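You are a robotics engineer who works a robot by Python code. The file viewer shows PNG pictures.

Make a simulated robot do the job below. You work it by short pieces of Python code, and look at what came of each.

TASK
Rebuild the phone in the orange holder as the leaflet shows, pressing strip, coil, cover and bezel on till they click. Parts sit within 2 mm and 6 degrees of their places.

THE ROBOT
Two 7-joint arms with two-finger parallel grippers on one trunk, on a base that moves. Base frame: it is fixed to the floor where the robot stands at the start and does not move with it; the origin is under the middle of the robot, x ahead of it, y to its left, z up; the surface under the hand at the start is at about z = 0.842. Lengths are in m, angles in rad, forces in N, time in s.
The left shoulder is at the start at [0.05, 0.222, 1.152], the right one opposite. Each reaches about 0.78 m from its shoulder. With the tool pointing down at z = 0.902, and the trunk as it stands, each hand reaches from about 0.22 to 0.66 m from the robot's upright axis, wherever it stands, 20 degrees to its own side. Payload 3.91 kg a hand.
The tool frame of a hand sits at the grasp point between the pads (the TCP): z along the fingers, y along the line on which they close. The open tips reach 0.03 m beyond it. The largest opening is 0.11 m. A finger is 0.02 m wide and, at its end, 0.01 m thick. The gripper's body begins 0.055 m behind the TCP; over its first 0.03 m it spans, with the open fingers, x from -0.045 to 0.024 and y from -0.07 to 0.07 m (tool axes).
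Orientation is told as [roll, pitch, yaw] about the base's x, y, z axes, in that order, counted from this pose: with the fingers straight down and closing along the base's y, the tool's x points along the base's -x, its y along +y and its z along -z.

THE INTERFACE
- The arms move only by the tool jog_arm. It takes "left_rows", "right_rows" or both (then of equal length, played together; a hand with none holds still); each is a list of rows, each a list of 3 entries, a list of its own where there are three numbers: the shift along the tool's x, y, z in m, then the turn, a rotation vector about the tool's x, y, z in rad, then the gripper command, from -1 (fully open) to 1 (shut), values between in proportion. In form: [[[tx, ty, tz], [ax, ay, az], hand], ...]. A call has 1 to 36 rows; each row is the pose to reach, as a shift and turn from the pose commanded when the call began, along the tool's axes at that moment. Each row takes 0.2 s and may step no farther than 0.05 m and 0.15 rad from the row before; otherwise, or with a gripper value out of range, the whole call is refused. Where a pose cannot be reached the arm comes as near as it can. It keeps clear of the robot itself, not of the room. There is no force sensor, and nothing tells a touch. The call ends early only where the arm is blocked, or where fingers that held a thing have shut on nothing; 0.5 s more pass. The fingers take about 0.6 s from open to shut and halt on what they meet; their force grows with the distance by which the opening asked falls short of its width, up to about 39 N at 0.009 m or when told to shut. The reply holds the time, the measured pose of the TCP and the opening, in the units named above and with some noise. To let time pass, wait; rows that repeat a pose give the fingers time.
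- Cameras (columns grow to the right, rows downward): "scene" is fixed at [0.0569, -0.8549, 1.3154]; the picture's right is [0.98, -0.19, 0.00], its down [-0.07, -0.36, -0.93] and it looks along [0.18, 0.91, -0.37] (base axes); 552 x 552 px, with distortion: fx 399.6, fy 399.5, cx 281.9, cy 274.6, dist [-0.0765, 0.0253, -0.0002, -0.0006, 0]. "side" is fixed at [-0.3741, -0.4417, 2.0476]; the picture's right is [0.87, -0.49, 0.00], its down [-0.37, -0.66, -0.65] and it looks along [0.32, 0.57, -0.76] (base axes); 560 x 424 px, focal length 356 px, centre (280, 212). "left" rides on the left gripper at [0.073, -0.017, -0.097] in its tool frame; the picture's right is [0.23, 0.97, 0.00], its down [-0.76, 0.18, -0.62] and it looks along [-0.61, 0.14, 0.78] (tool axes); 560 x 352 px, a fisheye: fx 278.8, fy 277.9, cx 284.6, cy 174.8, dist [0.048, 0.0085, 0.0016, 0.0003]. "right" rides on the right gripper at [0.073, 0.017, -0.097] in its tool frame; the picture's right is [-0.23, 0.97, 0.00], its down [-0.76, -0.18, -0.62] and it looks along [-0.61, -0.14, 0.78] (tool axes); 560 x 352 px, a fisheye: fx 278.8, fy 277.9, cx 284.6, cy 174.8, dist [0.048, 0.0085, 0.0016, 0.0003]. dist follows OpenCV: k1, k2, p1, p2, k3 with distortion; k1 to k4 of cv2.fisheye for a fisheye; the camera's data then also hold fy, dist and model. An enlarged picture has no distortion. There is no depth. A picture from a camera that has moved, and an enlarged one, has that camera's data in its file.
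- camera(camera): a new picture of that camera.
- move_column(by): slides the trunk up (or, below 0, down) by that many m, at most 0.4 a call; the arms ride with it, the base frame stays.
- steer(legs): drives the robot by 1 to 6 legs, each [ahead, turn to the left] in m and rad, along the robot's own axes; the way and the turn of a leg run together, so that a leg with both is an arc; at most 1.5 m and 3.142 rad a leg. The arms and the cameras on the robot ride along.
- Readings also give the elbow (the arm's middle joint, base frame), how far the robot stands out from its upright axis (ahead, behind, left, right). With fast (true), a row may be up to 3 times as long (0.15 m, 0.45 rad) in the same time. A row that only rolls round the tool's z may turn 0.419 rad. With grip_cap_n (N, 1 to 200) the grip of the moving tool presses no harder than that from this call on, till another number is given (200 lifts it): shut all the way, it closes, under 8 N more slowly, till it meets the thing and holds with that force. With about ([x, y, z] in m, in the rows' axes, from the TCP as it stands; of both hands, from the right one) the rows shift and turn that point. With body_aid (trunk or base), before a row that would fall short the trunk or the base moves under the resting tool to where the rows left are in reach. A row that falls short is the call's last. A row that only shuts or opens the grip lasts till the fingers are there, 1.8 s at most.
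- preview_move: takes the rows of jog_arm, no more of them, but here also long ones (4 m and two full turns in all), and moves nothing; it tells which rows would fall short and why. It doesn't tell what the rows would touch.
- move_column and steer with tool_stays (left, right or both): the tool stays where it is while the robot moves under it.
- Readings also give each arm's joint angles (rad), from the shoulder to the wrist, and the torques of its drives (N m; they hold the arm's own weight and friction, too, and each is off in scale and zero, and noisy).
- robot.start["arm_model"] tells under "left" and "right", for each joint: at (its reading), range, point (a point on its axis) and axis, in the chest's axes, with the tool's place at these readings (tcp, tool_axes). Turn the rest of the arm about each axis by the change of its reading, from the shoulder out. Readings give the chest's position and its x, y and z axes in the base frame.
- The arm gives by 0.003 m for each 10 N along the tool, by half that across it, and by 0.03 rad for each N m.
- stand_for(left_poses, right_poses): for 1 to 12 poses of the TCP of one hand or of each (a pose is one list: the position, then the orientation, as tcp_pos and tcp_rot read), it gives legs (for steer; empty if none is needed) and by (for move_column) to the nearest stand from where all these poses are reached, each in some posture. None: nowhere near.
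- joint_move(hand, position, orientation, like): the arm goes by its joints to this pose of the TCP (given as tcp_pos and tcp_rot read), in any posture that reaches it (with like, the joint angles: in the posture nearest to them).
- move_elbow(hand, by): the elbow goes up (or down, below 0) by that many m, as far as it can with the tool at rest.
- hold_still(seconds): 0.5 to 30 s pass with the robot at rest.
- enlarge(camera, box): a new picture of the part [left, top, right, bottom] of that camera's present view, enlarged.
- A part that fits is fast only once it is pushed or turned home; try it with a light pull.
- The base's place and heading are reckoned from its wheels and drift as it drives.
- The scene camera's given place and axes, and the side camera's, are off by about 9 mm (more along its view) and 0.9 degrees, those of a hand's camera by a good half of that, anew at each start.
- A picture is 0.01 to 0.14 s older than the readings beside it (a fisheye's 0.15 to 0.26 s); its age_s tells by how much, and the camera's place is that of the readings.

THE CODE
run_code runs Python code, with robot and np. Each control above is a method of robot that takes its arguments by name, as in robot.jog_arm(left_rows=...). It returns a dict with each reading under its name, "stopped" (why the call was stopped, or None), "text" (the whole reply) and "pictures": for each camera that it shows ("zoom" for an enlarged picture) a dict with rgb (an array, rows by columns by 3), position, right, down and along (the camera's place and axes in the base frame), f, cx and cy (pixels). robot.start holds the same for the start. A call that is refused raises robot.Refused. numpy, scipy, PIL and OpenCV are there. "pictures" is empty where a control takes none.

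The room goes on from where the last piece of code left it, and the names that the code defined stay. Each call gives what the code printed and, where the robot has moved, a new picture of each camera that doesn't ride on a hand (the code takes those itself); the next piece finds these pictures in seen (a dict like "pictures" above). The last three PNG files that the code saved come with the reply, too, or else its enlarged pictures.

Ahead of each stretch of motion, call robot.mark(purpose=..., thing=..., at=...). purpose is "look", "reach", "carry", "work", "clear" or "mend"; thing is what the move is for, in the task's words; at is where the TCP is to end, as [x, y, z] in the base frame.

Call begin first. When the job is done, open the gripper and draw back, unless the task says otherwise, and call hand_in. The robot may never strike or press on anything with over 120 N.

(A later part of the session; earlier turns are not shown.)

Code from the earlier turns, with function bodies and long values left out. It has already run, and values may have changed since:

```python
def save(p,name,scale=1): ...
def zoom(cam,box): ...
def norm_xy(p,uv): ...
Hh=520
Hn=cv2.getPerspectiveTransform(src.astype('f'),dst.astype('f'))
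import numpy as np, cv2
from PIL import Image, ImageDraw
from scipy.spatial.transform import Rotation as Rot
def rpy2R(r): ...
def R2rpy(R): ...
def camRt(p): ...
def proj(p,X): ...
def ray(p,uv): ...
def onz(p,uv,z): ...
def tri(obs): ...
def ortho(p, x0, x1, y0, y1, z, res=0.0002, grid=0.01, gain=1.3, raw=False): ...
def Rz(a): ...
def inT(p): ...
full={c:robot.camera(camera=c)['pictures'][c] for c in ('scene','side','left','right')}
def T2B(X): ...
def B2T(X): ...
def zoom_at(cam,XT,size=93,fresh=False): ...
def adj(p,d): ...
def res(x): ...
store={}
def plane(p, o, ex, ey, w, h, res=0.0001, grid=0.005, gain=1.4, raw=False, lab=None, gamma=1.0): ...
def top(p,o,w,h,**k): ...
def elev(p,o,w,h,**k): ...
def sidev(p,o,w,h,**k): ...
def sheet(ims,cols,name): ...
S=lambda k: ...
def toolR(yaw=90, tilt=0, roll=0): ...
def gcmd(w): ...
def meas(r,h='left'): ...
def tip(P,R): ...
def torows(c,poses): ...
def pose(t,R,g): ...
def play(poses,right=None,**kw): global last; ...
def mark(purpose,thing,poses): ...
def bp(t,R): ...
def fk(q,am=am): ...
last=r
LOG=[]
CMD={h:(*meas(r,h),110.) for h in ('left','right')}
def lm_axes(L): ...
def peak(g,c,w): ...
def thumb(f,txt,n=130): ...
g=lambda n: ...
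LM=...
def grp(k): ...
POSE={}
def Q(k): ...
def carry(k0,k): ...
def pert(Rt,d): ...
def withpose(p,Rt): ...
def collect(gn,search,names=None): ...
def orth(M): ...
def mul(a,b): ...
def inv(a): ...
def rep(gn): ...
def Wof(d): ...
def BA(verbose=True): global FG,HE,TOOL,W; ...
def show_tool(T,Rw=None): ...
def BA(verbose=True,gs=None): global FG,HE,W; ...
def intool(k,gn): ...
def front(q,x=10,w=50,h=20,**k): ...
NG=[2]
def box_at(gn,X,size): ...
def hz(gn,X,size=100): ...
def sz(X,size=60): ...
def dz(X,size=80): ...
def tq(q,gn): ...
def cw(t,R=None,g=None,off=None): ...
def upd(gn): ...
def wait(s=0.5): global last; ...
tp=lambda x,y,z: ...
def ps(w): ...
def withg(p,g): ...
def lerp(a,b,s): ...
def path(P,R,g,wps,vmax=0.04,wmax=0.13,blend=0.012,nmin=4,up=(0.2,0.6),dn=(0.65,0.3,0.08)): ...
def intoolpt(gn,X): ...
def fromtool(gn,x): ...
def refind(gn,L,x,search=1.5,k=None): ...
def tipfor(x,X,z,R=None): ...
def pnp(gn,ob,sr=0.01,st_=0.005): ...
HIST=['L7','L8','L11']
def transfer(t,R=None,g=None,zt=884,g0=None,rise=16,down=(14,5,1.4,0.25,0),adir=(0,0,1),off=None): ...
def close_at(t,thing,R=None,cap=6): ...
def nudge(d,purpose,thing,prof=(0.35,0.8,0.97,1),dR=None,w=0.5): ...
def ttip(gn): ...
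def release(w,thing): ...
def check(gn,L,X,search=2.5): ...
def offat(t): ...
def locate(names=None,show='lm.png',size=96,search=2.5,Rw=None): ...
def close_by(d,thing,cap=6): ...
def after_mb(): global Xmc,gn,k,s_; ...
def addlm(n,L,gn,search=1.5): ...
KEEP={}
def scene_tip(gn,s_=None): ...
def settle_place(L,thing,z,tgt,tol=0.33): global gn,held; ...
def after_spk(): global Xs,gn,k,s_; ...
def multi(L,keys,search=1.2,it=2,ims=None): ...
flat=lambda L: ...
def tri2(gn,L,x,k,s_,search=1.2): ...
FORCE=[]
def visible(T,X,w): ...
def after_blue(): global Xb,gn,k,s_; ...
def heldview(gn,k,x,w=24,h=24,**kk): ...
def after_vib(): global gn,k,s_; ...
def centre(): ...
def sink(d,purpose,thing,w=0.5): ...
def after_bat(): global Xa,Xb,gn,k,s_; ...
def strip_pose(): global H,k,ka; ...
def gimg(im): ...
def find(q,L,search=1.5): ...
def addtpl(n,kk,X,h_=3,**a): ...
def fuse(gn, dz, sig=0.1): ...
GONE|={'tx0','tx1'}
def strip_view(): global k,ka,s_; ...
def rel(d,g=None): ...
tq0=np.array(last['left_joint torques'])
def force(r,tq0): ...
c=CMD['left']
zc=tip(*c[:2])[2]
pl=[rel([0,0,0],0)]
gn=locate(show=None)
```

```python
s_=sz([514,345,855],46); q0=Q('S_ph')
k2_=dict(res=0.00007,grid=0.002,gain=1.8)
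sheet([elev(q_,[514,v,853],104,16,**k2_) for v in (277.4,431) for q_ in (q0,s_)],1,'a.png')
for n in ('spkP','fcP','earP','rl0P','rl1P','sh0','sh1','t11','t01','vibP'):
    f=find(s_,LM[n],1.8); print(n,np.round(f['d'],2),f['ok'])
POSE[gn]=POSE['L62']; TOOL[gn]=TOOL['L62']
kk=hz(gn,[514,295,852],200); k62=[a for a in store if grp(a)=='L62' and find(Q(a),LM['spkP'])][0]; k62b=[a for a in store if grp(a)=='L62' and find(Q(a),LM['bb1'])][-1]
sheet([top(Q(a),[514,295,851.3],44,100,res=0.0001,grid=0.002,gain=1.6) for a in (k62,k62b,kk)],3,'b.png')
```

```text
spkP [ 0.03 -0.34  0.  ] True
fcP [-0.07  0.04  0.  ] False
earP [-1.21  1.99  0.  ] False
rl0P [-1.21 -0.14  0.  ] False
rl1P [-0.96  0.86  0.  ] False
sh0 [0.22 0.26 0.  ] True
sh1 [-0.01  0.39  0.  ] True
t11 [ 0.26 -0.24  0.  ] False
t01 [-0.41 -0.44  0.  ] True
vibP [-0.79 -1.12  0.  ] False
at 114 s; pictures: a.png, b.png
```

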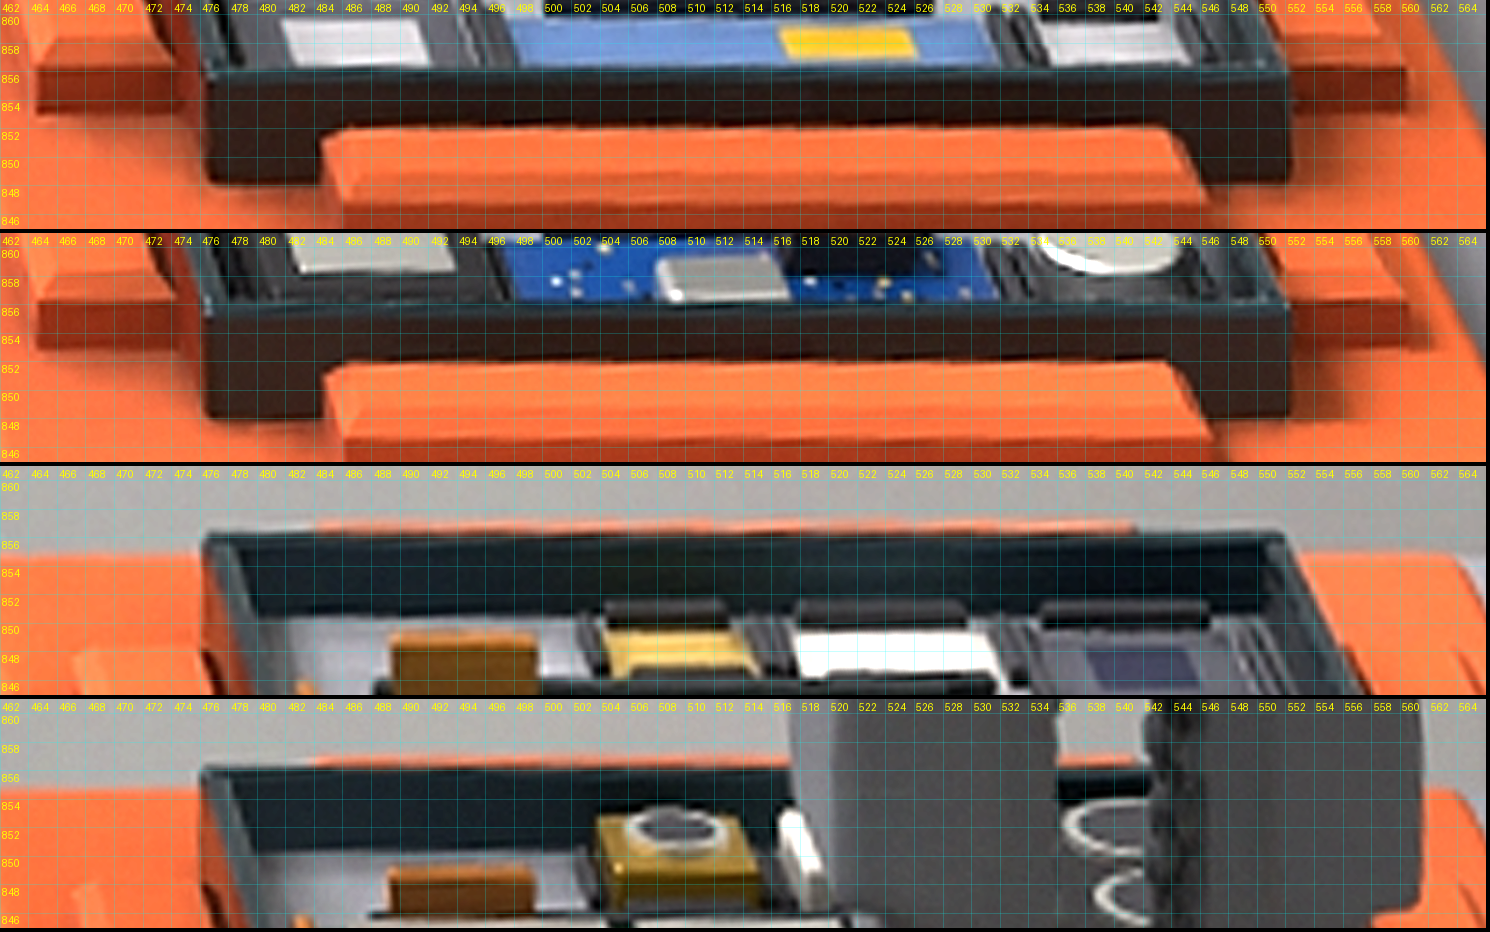

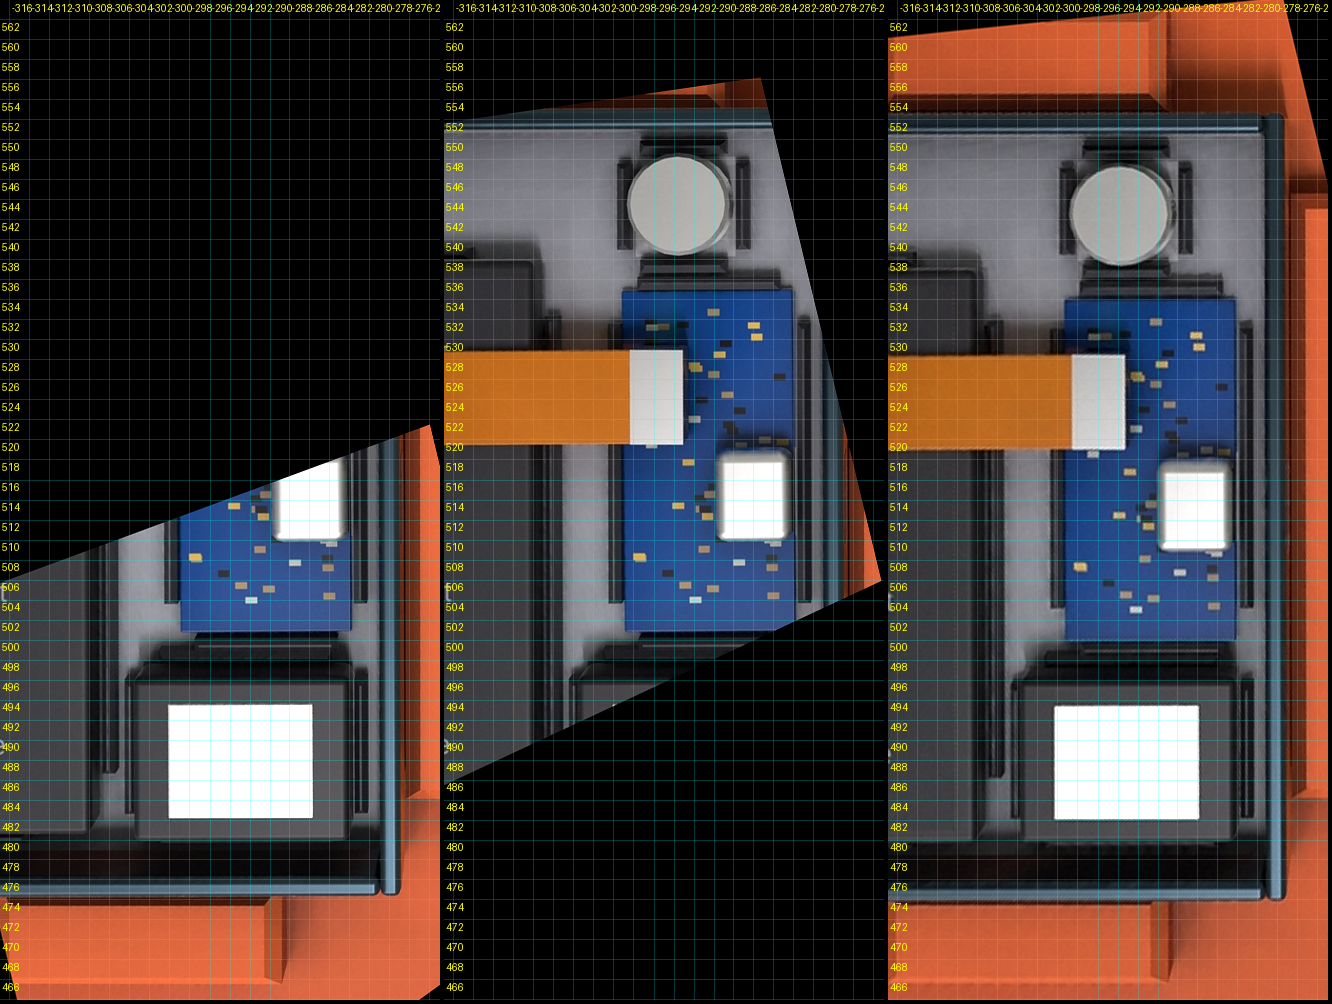

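```python
sA=s_; kA=kk
pl=[rel([0,0,h]) for h in (0.3,0.7,1.1,1.3)]; mark('work','strip',pl); play(pl); print(last['text'][:120]); wait(0.5)
s_=sz([514,345,855],46)
sheet([elev(q_,[514,v,854],104,20,**k2_) for v in (277.4,332) for q_ in (sA,s_)],1,'a.png')
```

```text
t 115.1 stopped None cmd tip [520.25 341.   859.  ] meas-cmd [ 0.69  0.15 -0.7 ] rot(deg) [ 0.09 -0.16  0.13] w 0.0081
t: 115.1
left_tcp_pos: [0.6016, 0.1602, 0.8883]
left_tcp_rot: [-0.002, -0.005, 1.256]
left_grip_width: 0.0081
left_joint
t 115.6 meas-cmd [-0.36 -0.2  -1.5 ] w 0.008
at 116 s; pictures: scene, side, a.png
```

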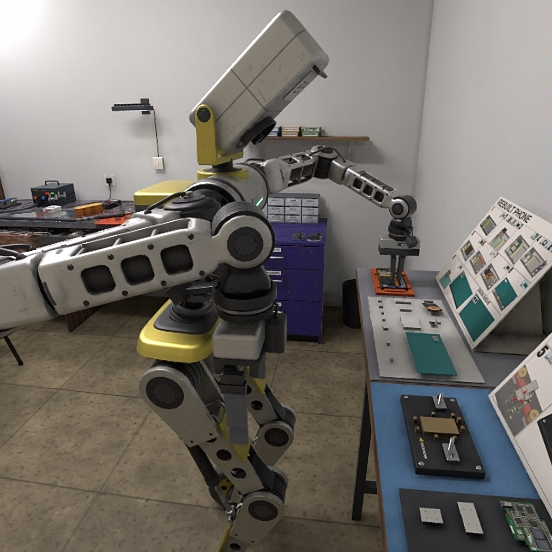

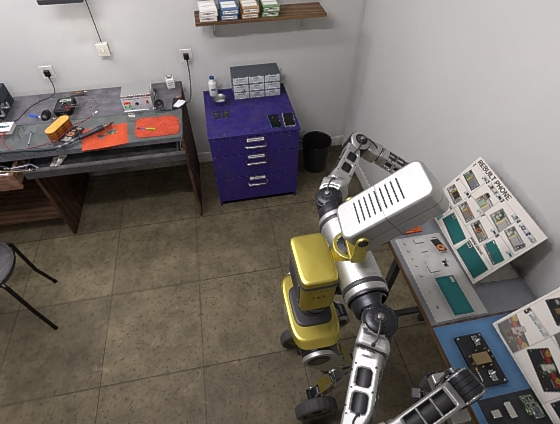

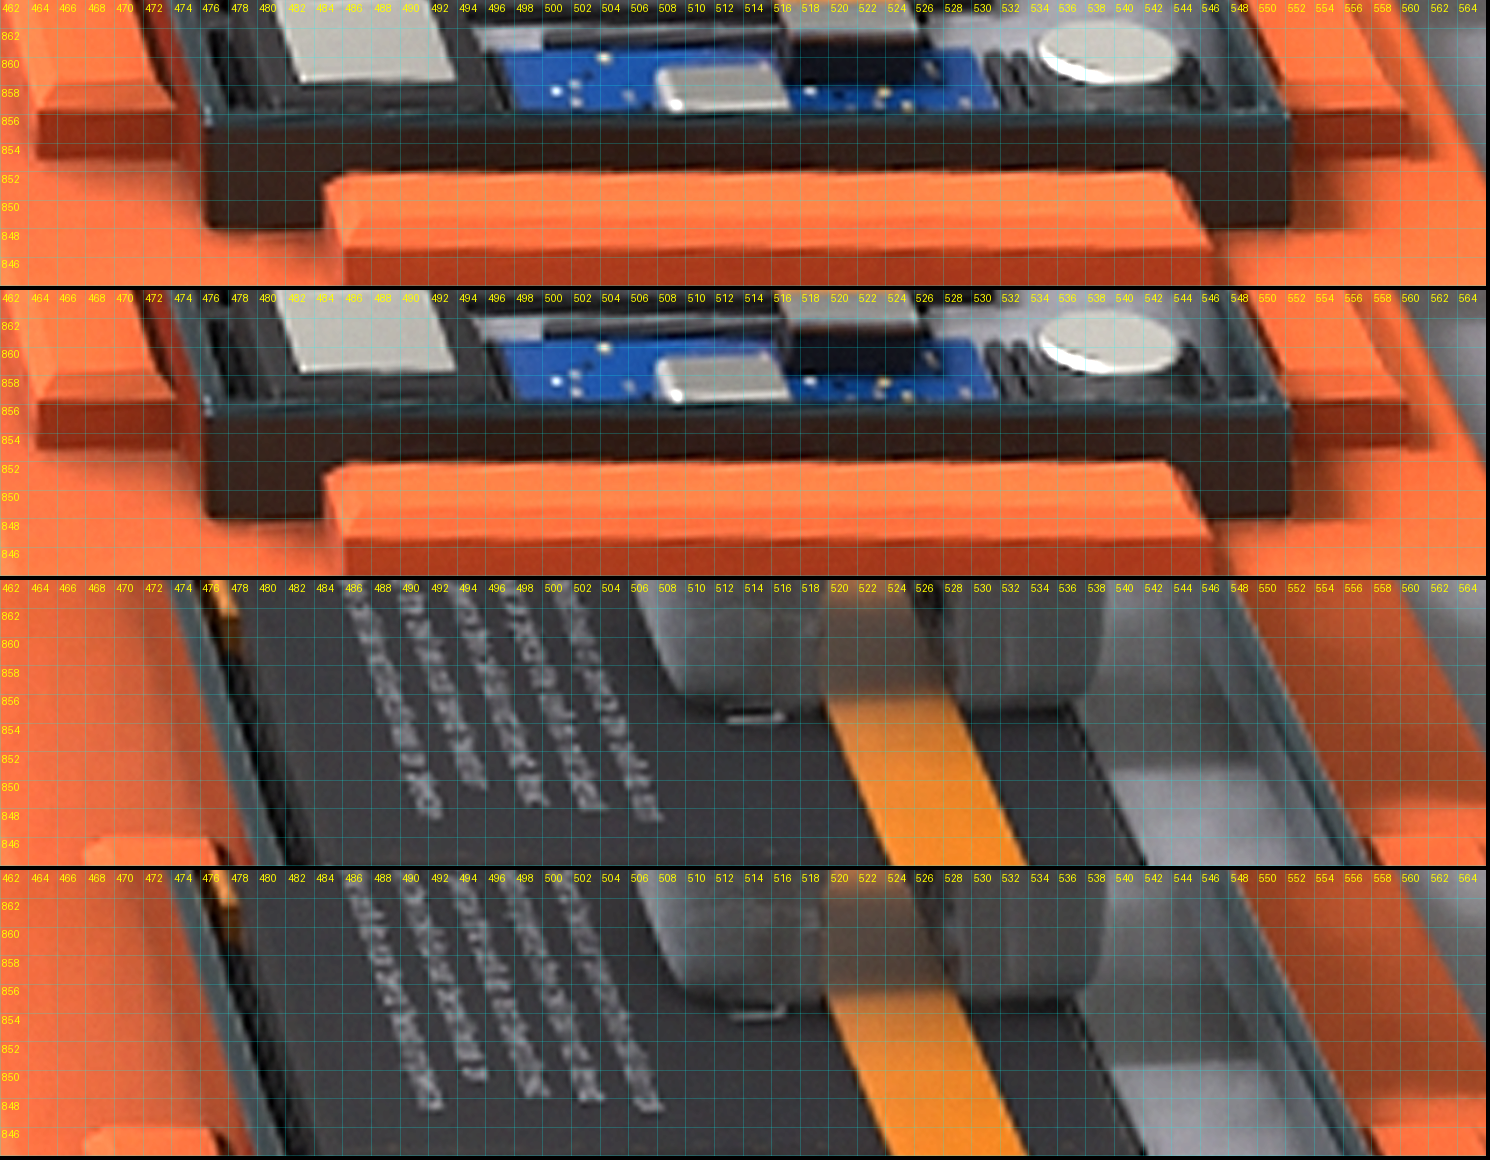

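```python
pl=[rel([0,0,h]) for h in (0.3,0.7,1.1,1.3)]; mark('work','strip',pl); play(pl); wait(0.5); force(last,tq0)
s_=sz([514,345,855],46)
sheet([elev(q_,[514,v,857],104,20,**k2_) for v in (277.4,332) for q_ in (sA,s_)],1,'a.png')
```

```text
t 116.8 stopped stopped in row 4 (left hand): the held thing left the tool; the commanded pose is now the measured one cmd tip [520.25 341.   860.3 ] meas-cmd [-0.6  -0.88 -1.3 ] rot(deg) [-0.2   0.24  0.02] w 0.0
t 117.4 meas-cmd [-0.6  -0.88 -1.4 ] w 0.0
force by hand (robot axes) [-0.3 -0.8  0.7] resid [ 0.13 -0.13 -0.2   0.   -0.17 -0.02  0.01]
at 117 s; pictures: scene, side, a.png
```

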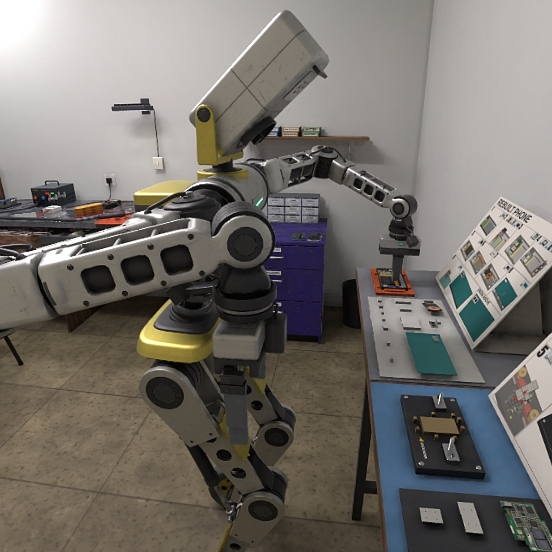

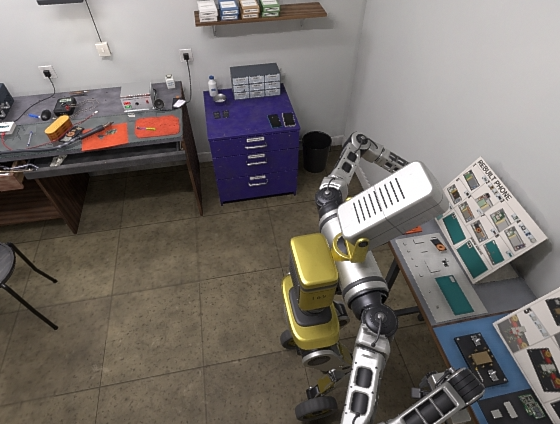

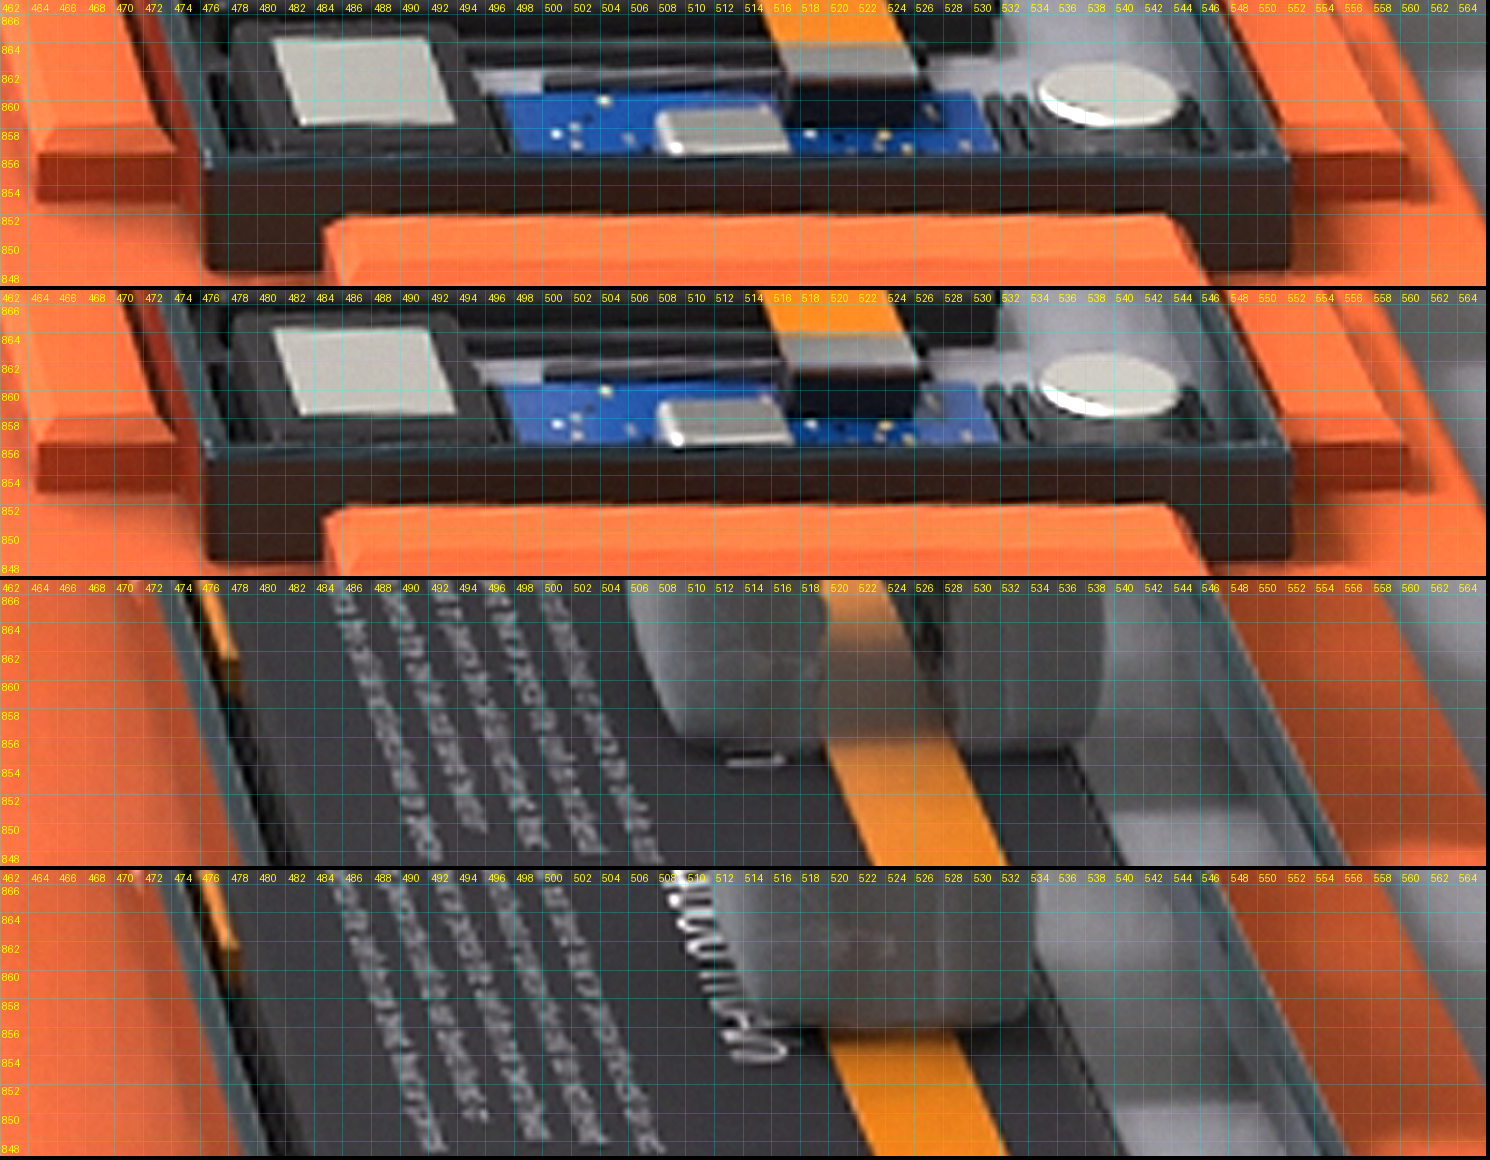

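```python
dm=np.array([tip(P,R)-tip(*c[:2]) for c,P,R,r in LOG[:-7]]); dr=np.array([Rot.from_matrix(R@c[1].T).as_rotvec() for c,P,R,r in LOG[:-7]]); print(dm.mean(0),dm.std(0),np.degrees(dr.mean(0)))
DM=dm.mean(0); DR=Rot.from_rotvec(dr.mean(0)).as_matrix()
def resync(r,g):
    P,R=meas(r); CMD['left']=pose(tip(P,R)-DM,DR.T@R,g)
resync(LOG[-1][3],0)
def panel(col,row,sc=2.6,n=3):
    x0,y0=20+col*W_,20+row*Hh; A=np.array([[sc,0,-sc*x0],[0,sc,-sc*(y0+120)],[0,0,1]]); size=(int(W_*sc),int(400*sc))
    acc=np.zeros((size[1],size[0],3));wt=np.zeros(acc.shape[:2]); Hi=np.linalg.inv(Hn)
    c=Hi@[x0+W_/2,y0+330,1]; c=c/c[2]; R,t=camRt(full['scene']); uv=proj(full['scene'],t+R@c)
    for s in (44,47,50,53):
        l=int(min(552-s,uv[0]-s/2)); tt=int(uv[1]-s/2); p=zoom('scene',[l,tt,l+s,tt+s])
        K=np.array([[p['f'],0,p['cx']-.5],[0,p['f'],p['cy']-.5],[0,0,1]]); M=A@Hn@np.linalg.inv(K)
        m=cv2.warpPerspective(np.pad(np.ones((540,540)),6),M,size); acc+=cv2.warpPerspective(p['rgb'],M,size,flags=cv2.INTER_CUBIC)*m[...,None]; wt+=m
    return (acc/np.maximum(wt,1e-3)[...,None]*1.5).clip(0,255).astype('uint8')
W_=520
PN={n:panel(c_,1) for n,c_ in ((5,0),(6,1),(7,2),(8,3))}
Image.fromarray(PN[7]).save('a.png'); Image.fromarray((PN[8]*1.3).clip(0,255).astype('uint8')).save('b.png'); Image.fromarray(PN[6]).save('c.png')
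```

```text
[0.139  0.4912 0.3446] [0.7291 0.6527 0.7165] [-0.0731 -0.0108  0.0611]
at 117 s; pictures: a.png, b.png, c.png
```

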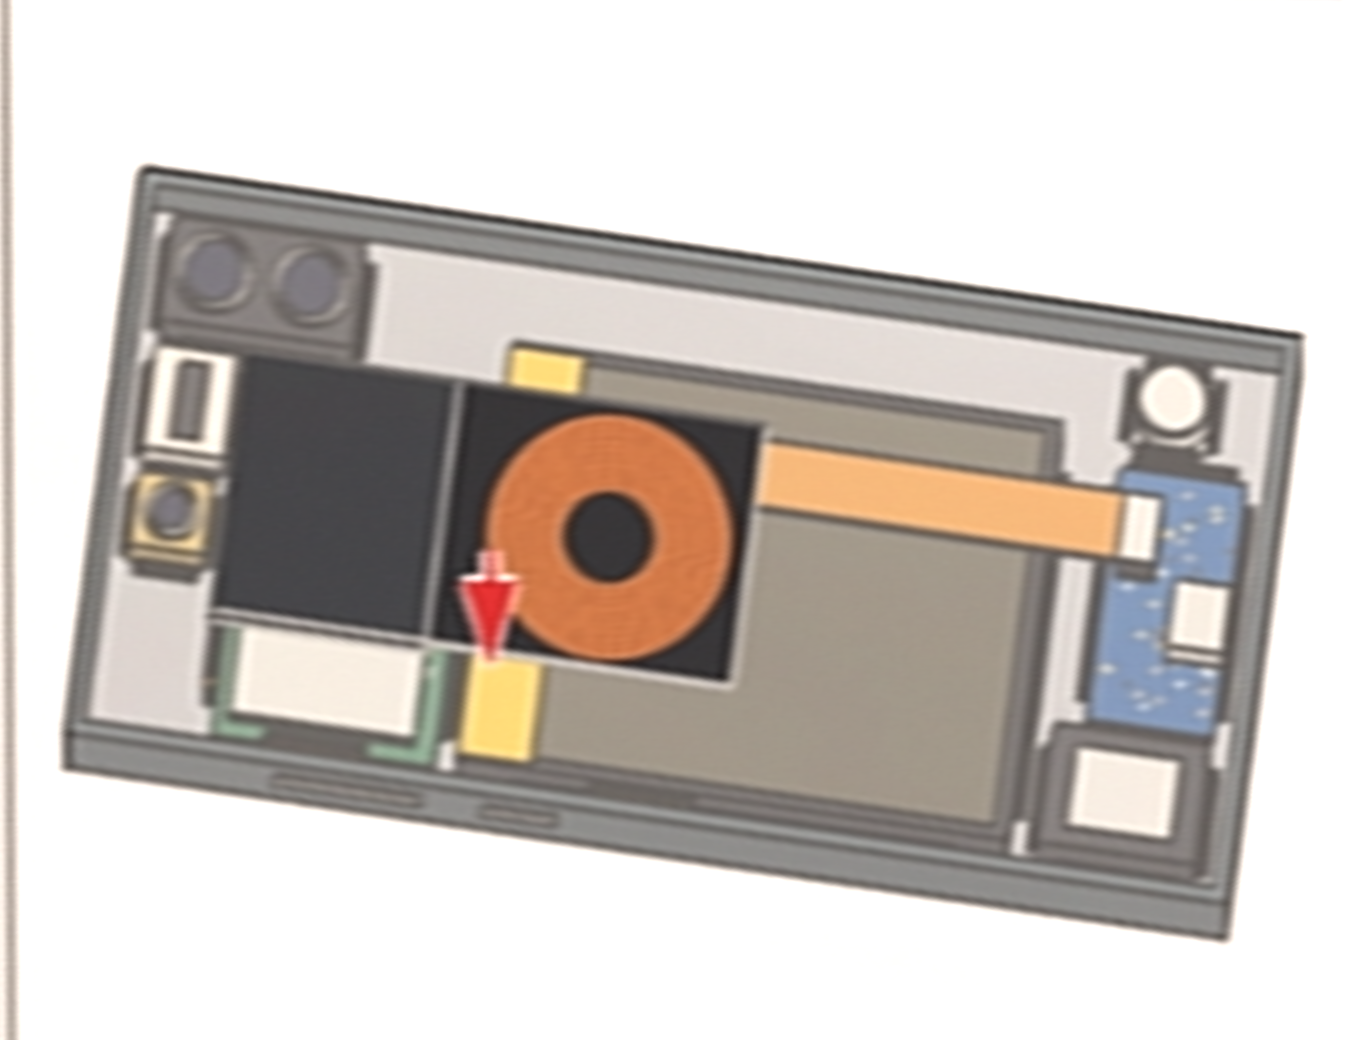

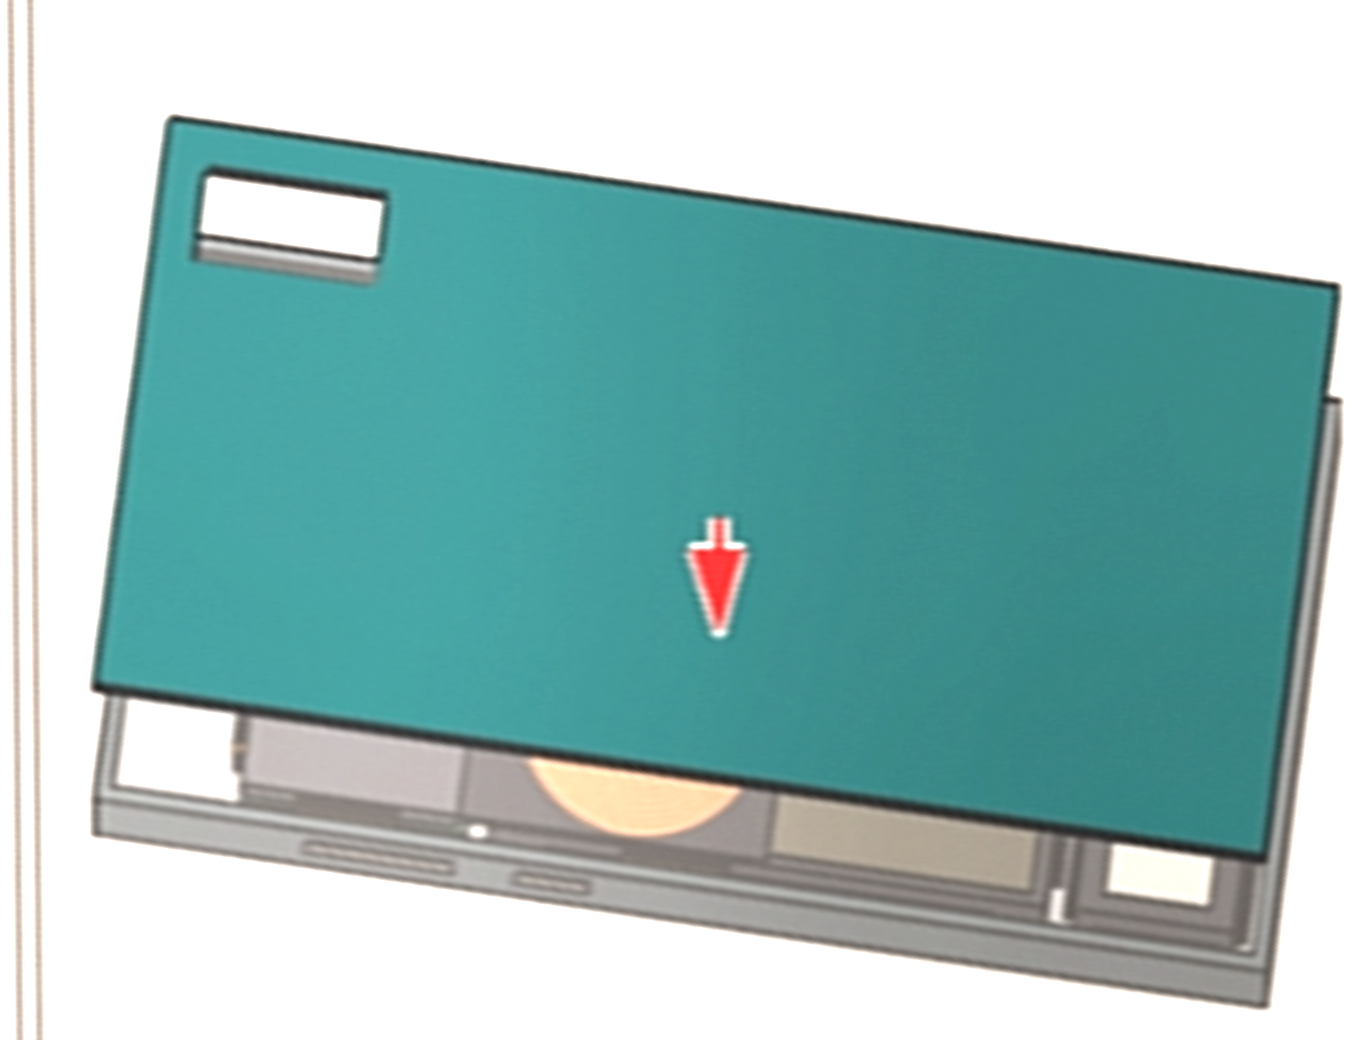

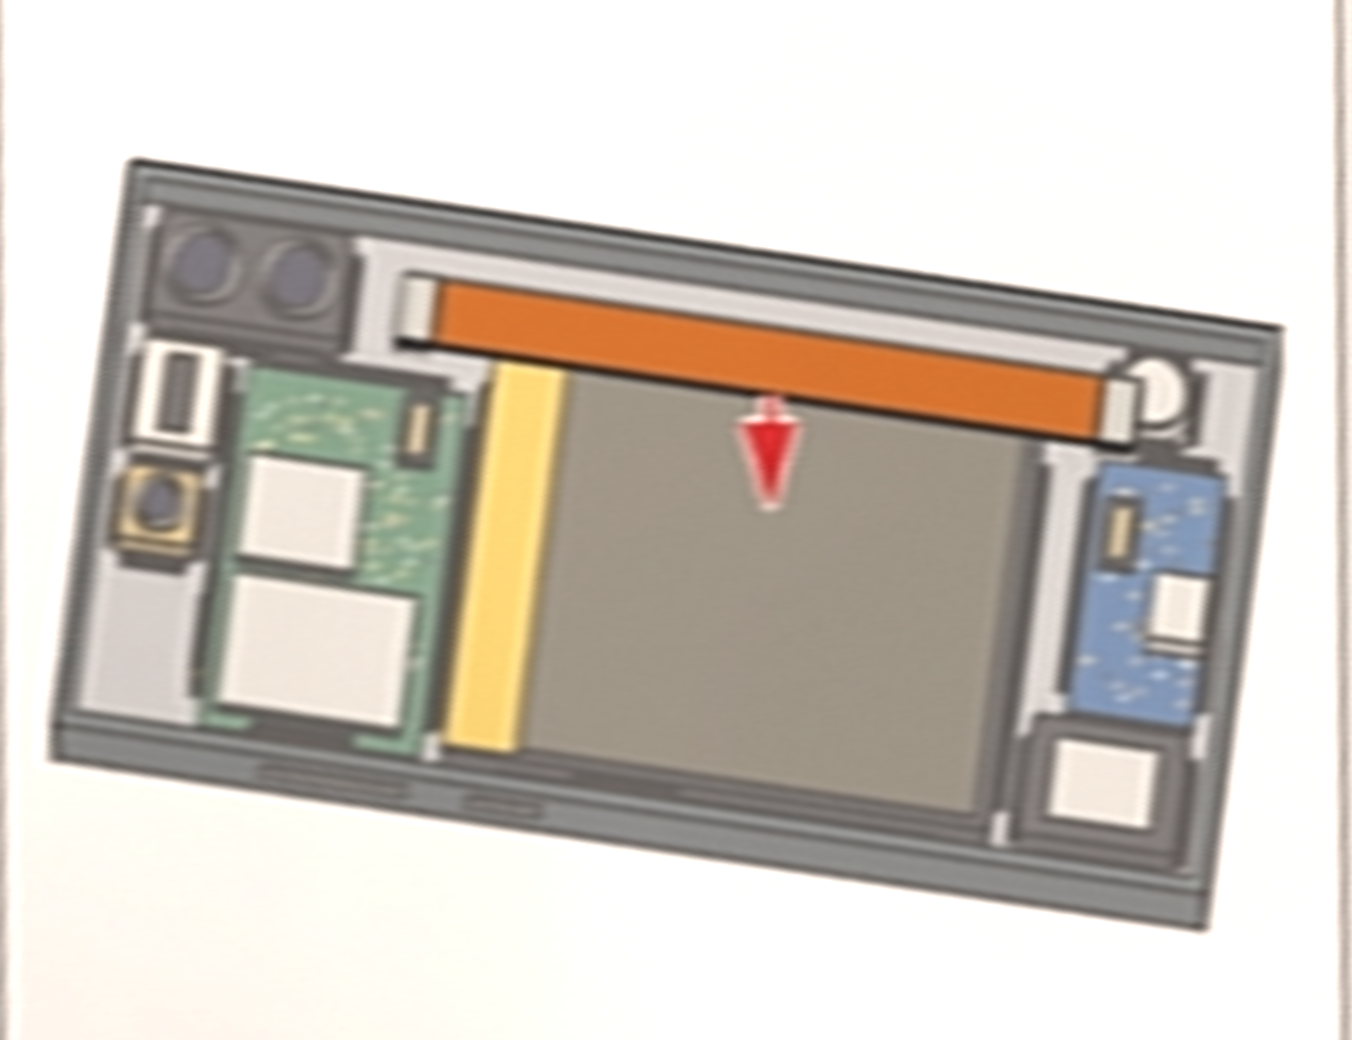

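```python
D=np.array([[540.35,421.5,855.55,211,270],[540.35,408.5,855.55,308,284],[523.37,422.5,854.4,188,400],[508.37,423,855,171,510],[543.1,292.9,854.1,1172,399],[524.5,294.9,855.5,1139,527],[489.47,292.37,855.2,1123,792],[476.3,432.2,848.2,64,768],[476.4,277.4,848.2,1228,939],[552.4,432.2,855.9,144,168],[552.5,277.4,855.9,1303,335]])
A=np.c_[D[:,:3]-[514,355,855],np.ones(len(D))]; M=np.linalg.lstsq(A,D[:,3:],rcond=None)[0]; print(M,np.round(A@M-D[:,3:],1).T)
def leafpt(px,z): return np.linalg.solve(M[:2].T,np.array(px)-M[3]-M[2]*(z-855))+[514,355]
for n,px in dict(cc=(609,537),c11=(242,352),c10=(766,425),c01=(211,609),c00=(733,685),mid1=(460,383),mid0=(427,638)).items(): print(n,leafpt(np.array(px)+[1,109],855.6))
keys=[kk for kk in store if grp(kk) in ('L2','L7','L13','L23','R','L1','L43','L')]+['S_b','D1_a',KEEP['coil_low2']]
ims=[];CC={}
for n,s__,X in (('11',(-1,-1),[614.53,211,844.36]),('01',(1,-1),[579.6,210,844.3]),('10',(-1,1),[616.6,142,858]),('00',(1,1),[580.8,141,858])):
    CC[n]=multi(dict(k='cor',s=s__,X=X,rot=(-11.3,0,1.3),len=4,ch=(.6,.6,.6),sg=-1),keys,ims=ims); print(n,CC[n])
sheet(ims,15,'a.png')
```

```text
[[  1.0134  -7.4386]
 [ -7.4729  -1.0988]
 [ -0.122   -4.6476]
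 [681.6033 541.7415]] [[ 0.3  0.4 -1.2 -3.3  3.3  2.3  1.7  3.3 -3.8 -0.5 -2.6]
 [ 0.1  0.4  0.7 -1.1 -1.3  0.3  0.1  1.  -0.7 -0.9  1.4]]
cc [498.5057 362.4708]
c11 [515.7759 413.9239]
c10 [516.309  343.8757]
c01 [481.304  413.3976]
c00 [481.403  343.5582]
mid1 [515.9147 384.7705]
mid0 [481.6676 384.5423]
11 (array([614.4592, 210.9838, 844.3907]), 15, np.float64(0.52))
01 (array([578.3068, 210.1272, 844.3718]), 15, np.float64(3.42))
10 (array([617.0264, 142.1953, 857.4011]), 11, np.float64(1.83))
00 (array([581.4452, 141.3628, 857.4018]), 16, np.float64(1.79))
at 117 s; pictures: a.png
```

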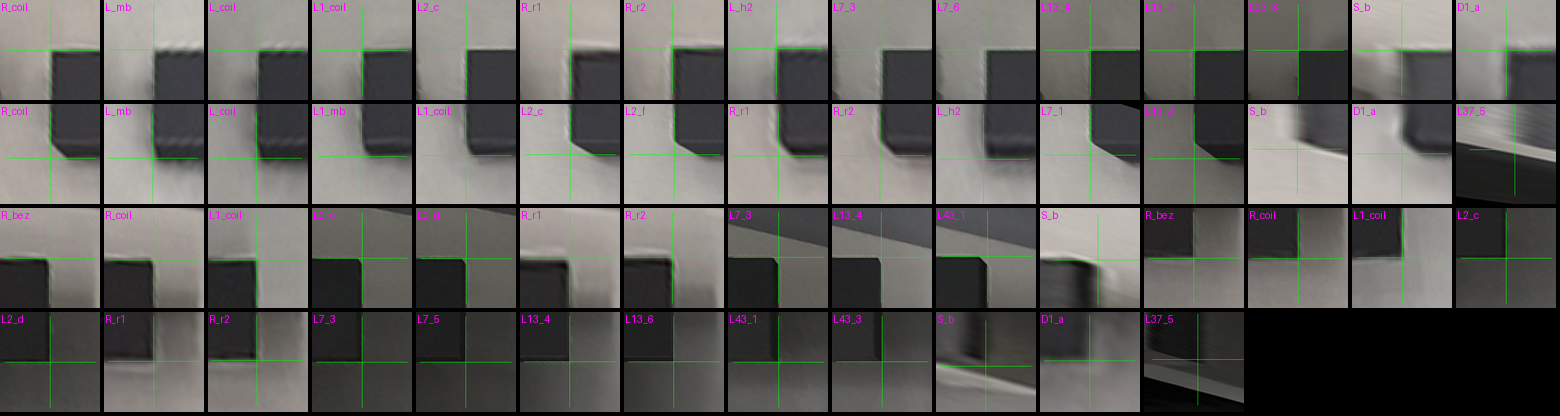

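```python
rotc=(-11.2,0,1.5); Rc=Rot.from_euler('xyz',rotc,degrees=True).as_matrix(); Rct=toolR(yaw=91.5,tilt=-11.2)
LM['cc']['rot']=LM['c11']['rot']=rotc
gc=CC['11'][0]+Rc@[-17.4,-27,0]; tc=gc-1.8*Rc[:,2]; print(gc,(LM['cc']['X']-gc)@Rc)
HIST[:]=[g_ for g_ in HIST if g_ not in ('L58','L59')]; FORCE[:]=[]
pl=transfer(tc,R=Rct,g=45,adir=Rc[:,2]); pv=robot.preview_move(left_rows=torows(CMD['left'],pl))['text']; print(pv)
if 'every row' in pv:
    mark('reach','coil',pl); play(pl,grip_cap_n=6); wait(0.5)
    gn=locate(Rw=Rct); s_=scene_tip(gn); print('grip point in tool',intoolpt(gn,gc)); k=hz(gn,gc+Rc@[0,-10,0],190)
    plane(Q(k),gc/1000,-Rc[:,1],Rc[:,0],.1,.06,res=0.00008,lab=(0,0),gain=2).save('a.png')
    s2=sz([514,345,855],46); save(s2,'b.png',2)
```

```text
[597.7584 184.0516 849.6351] [  0.0551 -23.9727   0.2324]
every row is in reach
t 120.0 stopped None cmd tip [593.38 183.24 851.52] meas-cmd [2.01 2.68 2.1 ] rot(deg) [0.28 0.02 0.03] w 0.0452
t 120.5 meas-cmd [1.95 2.55 2.2 ] w 0.0452
L64 ['c11', 'cc', 'matFL'] rms mm 0.018 sd [0.05 0.06 0.17]
tip [598.58 185.48 849.53] rot deg [ 0.43  0.08 -0.02]
true-cmd [ 5.2   2.23 -1.99] [0.23 0.03 0.05]
scene says tip higher by [(-0.19, 1.4), (-0.06, 2.4)]
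grip point in tool [ 1.3976  0.8562 30.1617]
at 121 s; pictures: scene, side, lm.png, a.png, b.png
```

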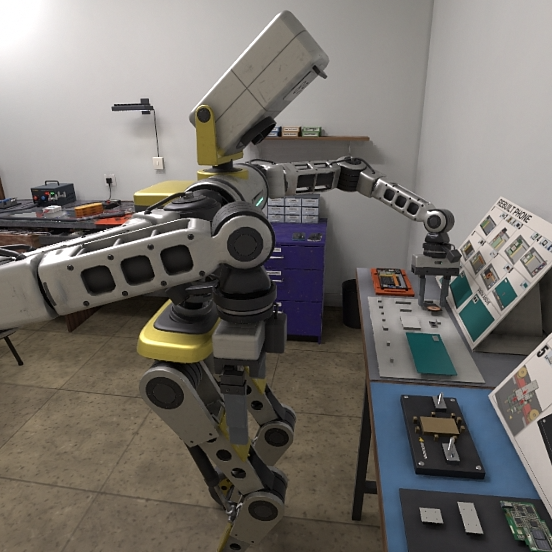

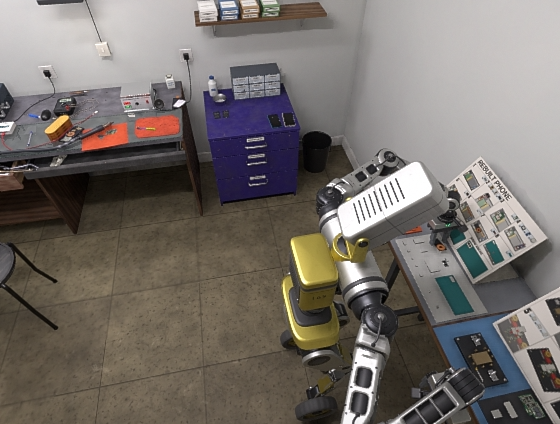

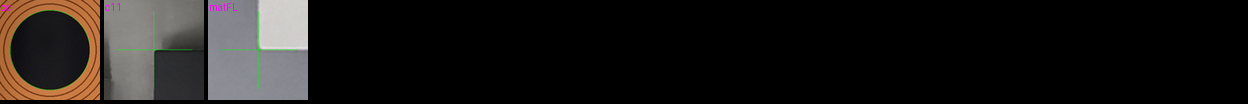

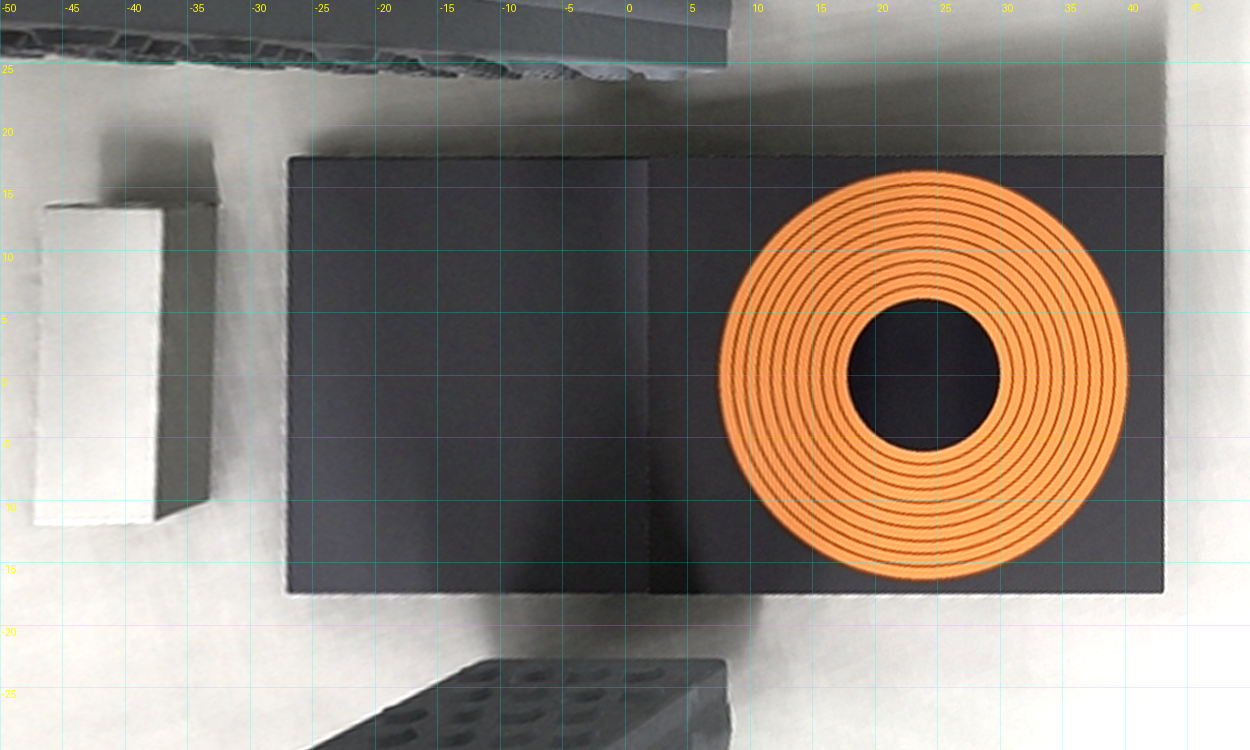

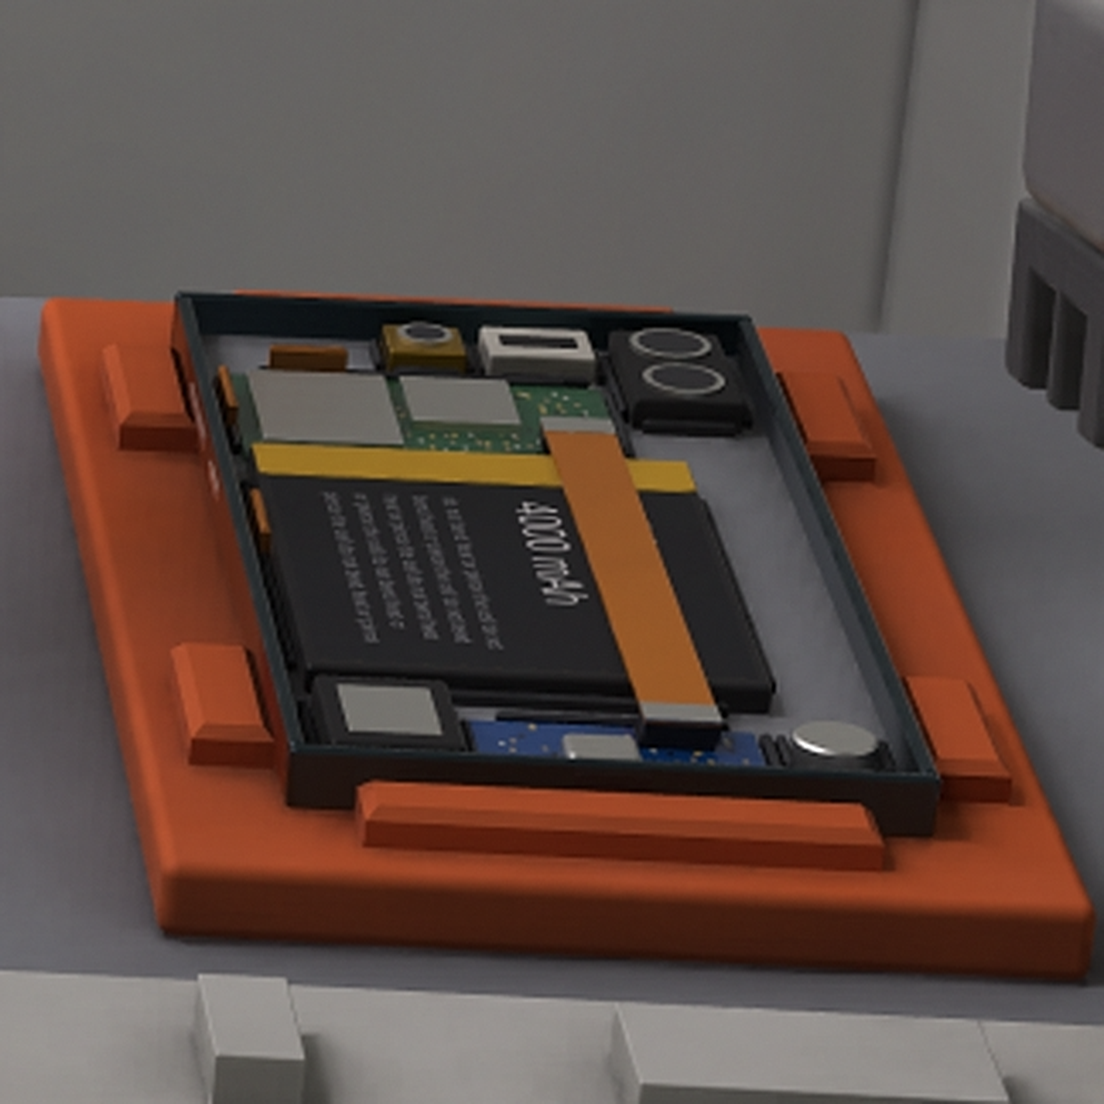

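```python
c=CMD['left']; CMD['left']=pose(tip(*c[:2])+[0.74,1.37,1.5],Rot.from_rotvec(np.radians([0.15,0,0])).as_matrix()@c[1],c[2])
for n in ('spkP','fcP','earP','rl0P','rl1P','sh0','sh1','t11','t01'):
    f=find(s2,LM[n],1.2); print(n,np.round(f['d'],2),f['ok'])
    if f['ok']: LM[n]['X'][0]+=f['d'][0]*0.8
GONE|={'bb0','bb1','vibP','bcP','mcP','spkC'}
nudge(tc-ttip(gn),'reach','coil',prof=(0.5,0.9,1))
gn=locate(Rw=Rct,show=None); HIST.append(gn); scene_tip(gn); x=intoolpt(gn,gc); print('grip point in tool',x)
if 27.3<x[2]<28.7 and abs(x[1])<1:
    close_by([0,0,0],'coil'); k='L%d_x'%NG[0]; store[k]=zoom('left',[200,20,390,210])
    for n in ('cc','c11'): print(n,find(Q(k),LM[n],1.2)['d'])
    plane(Q(k),gc/1000,-Rc[:,1],Rc[:,0],.1,.06,res=0.00008,lab=(0,0),gain=2).save('a.png')
```

```text
spkP [ 0.09 -0.38  0.  ] True
fcP [0.03 0.07 0.  ] False
earP [-0.31  0.33  0.  ] True
rl0P [ 0.1  -0.07  0.  ] True
rl1P [ 0.11 -0.04  0.  ] False
sh0 [0.31 0.11 0.  ] True
sh1 [0.24 0.27 0.  ] True
t11 [-0.16 -0.89  0.  ] True
t01 [-0.27 -0.83  0.  ] True
t 121.5 stopped None cmd tip [593.31 182.84 851.36] meas-cmd [ 0.74 -0.64  0.56] rot(deg) [ 0.14 -0.09  0.05] w 0.0452
t 122.0 meas-cmd [ 0.63 -0.58  0.37] w 0.0452
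L65 ['c11', 'cc', 'matFL'] rms mm 0.018 sd [0.05 0.06 0.17]
tip [598.21 183.48 848.05] rot deg [ 0.51  0.07 -0.02]
true-cmd [ 4.9   0.64 -3.31] [0.16 0.02 0.05]
scene says tip higher by [(-0.16, 4.4), (0.64, 1.6)]
grip point in tool [-0.2799  0.437  28.3339]
t 123.6 stopped None cmd tip [593.31 182.84 851.36] meas-cmd [ 0.53 -0.61  0.37] rot(deg) [0.08 0.07 0.07] w 0.0347
cc [ 0.3282 -0.0749  0.0165]
c11 [ 0.395  -0.0682  0.0155]
at 124 s; pictures: scene, side, a.png
```

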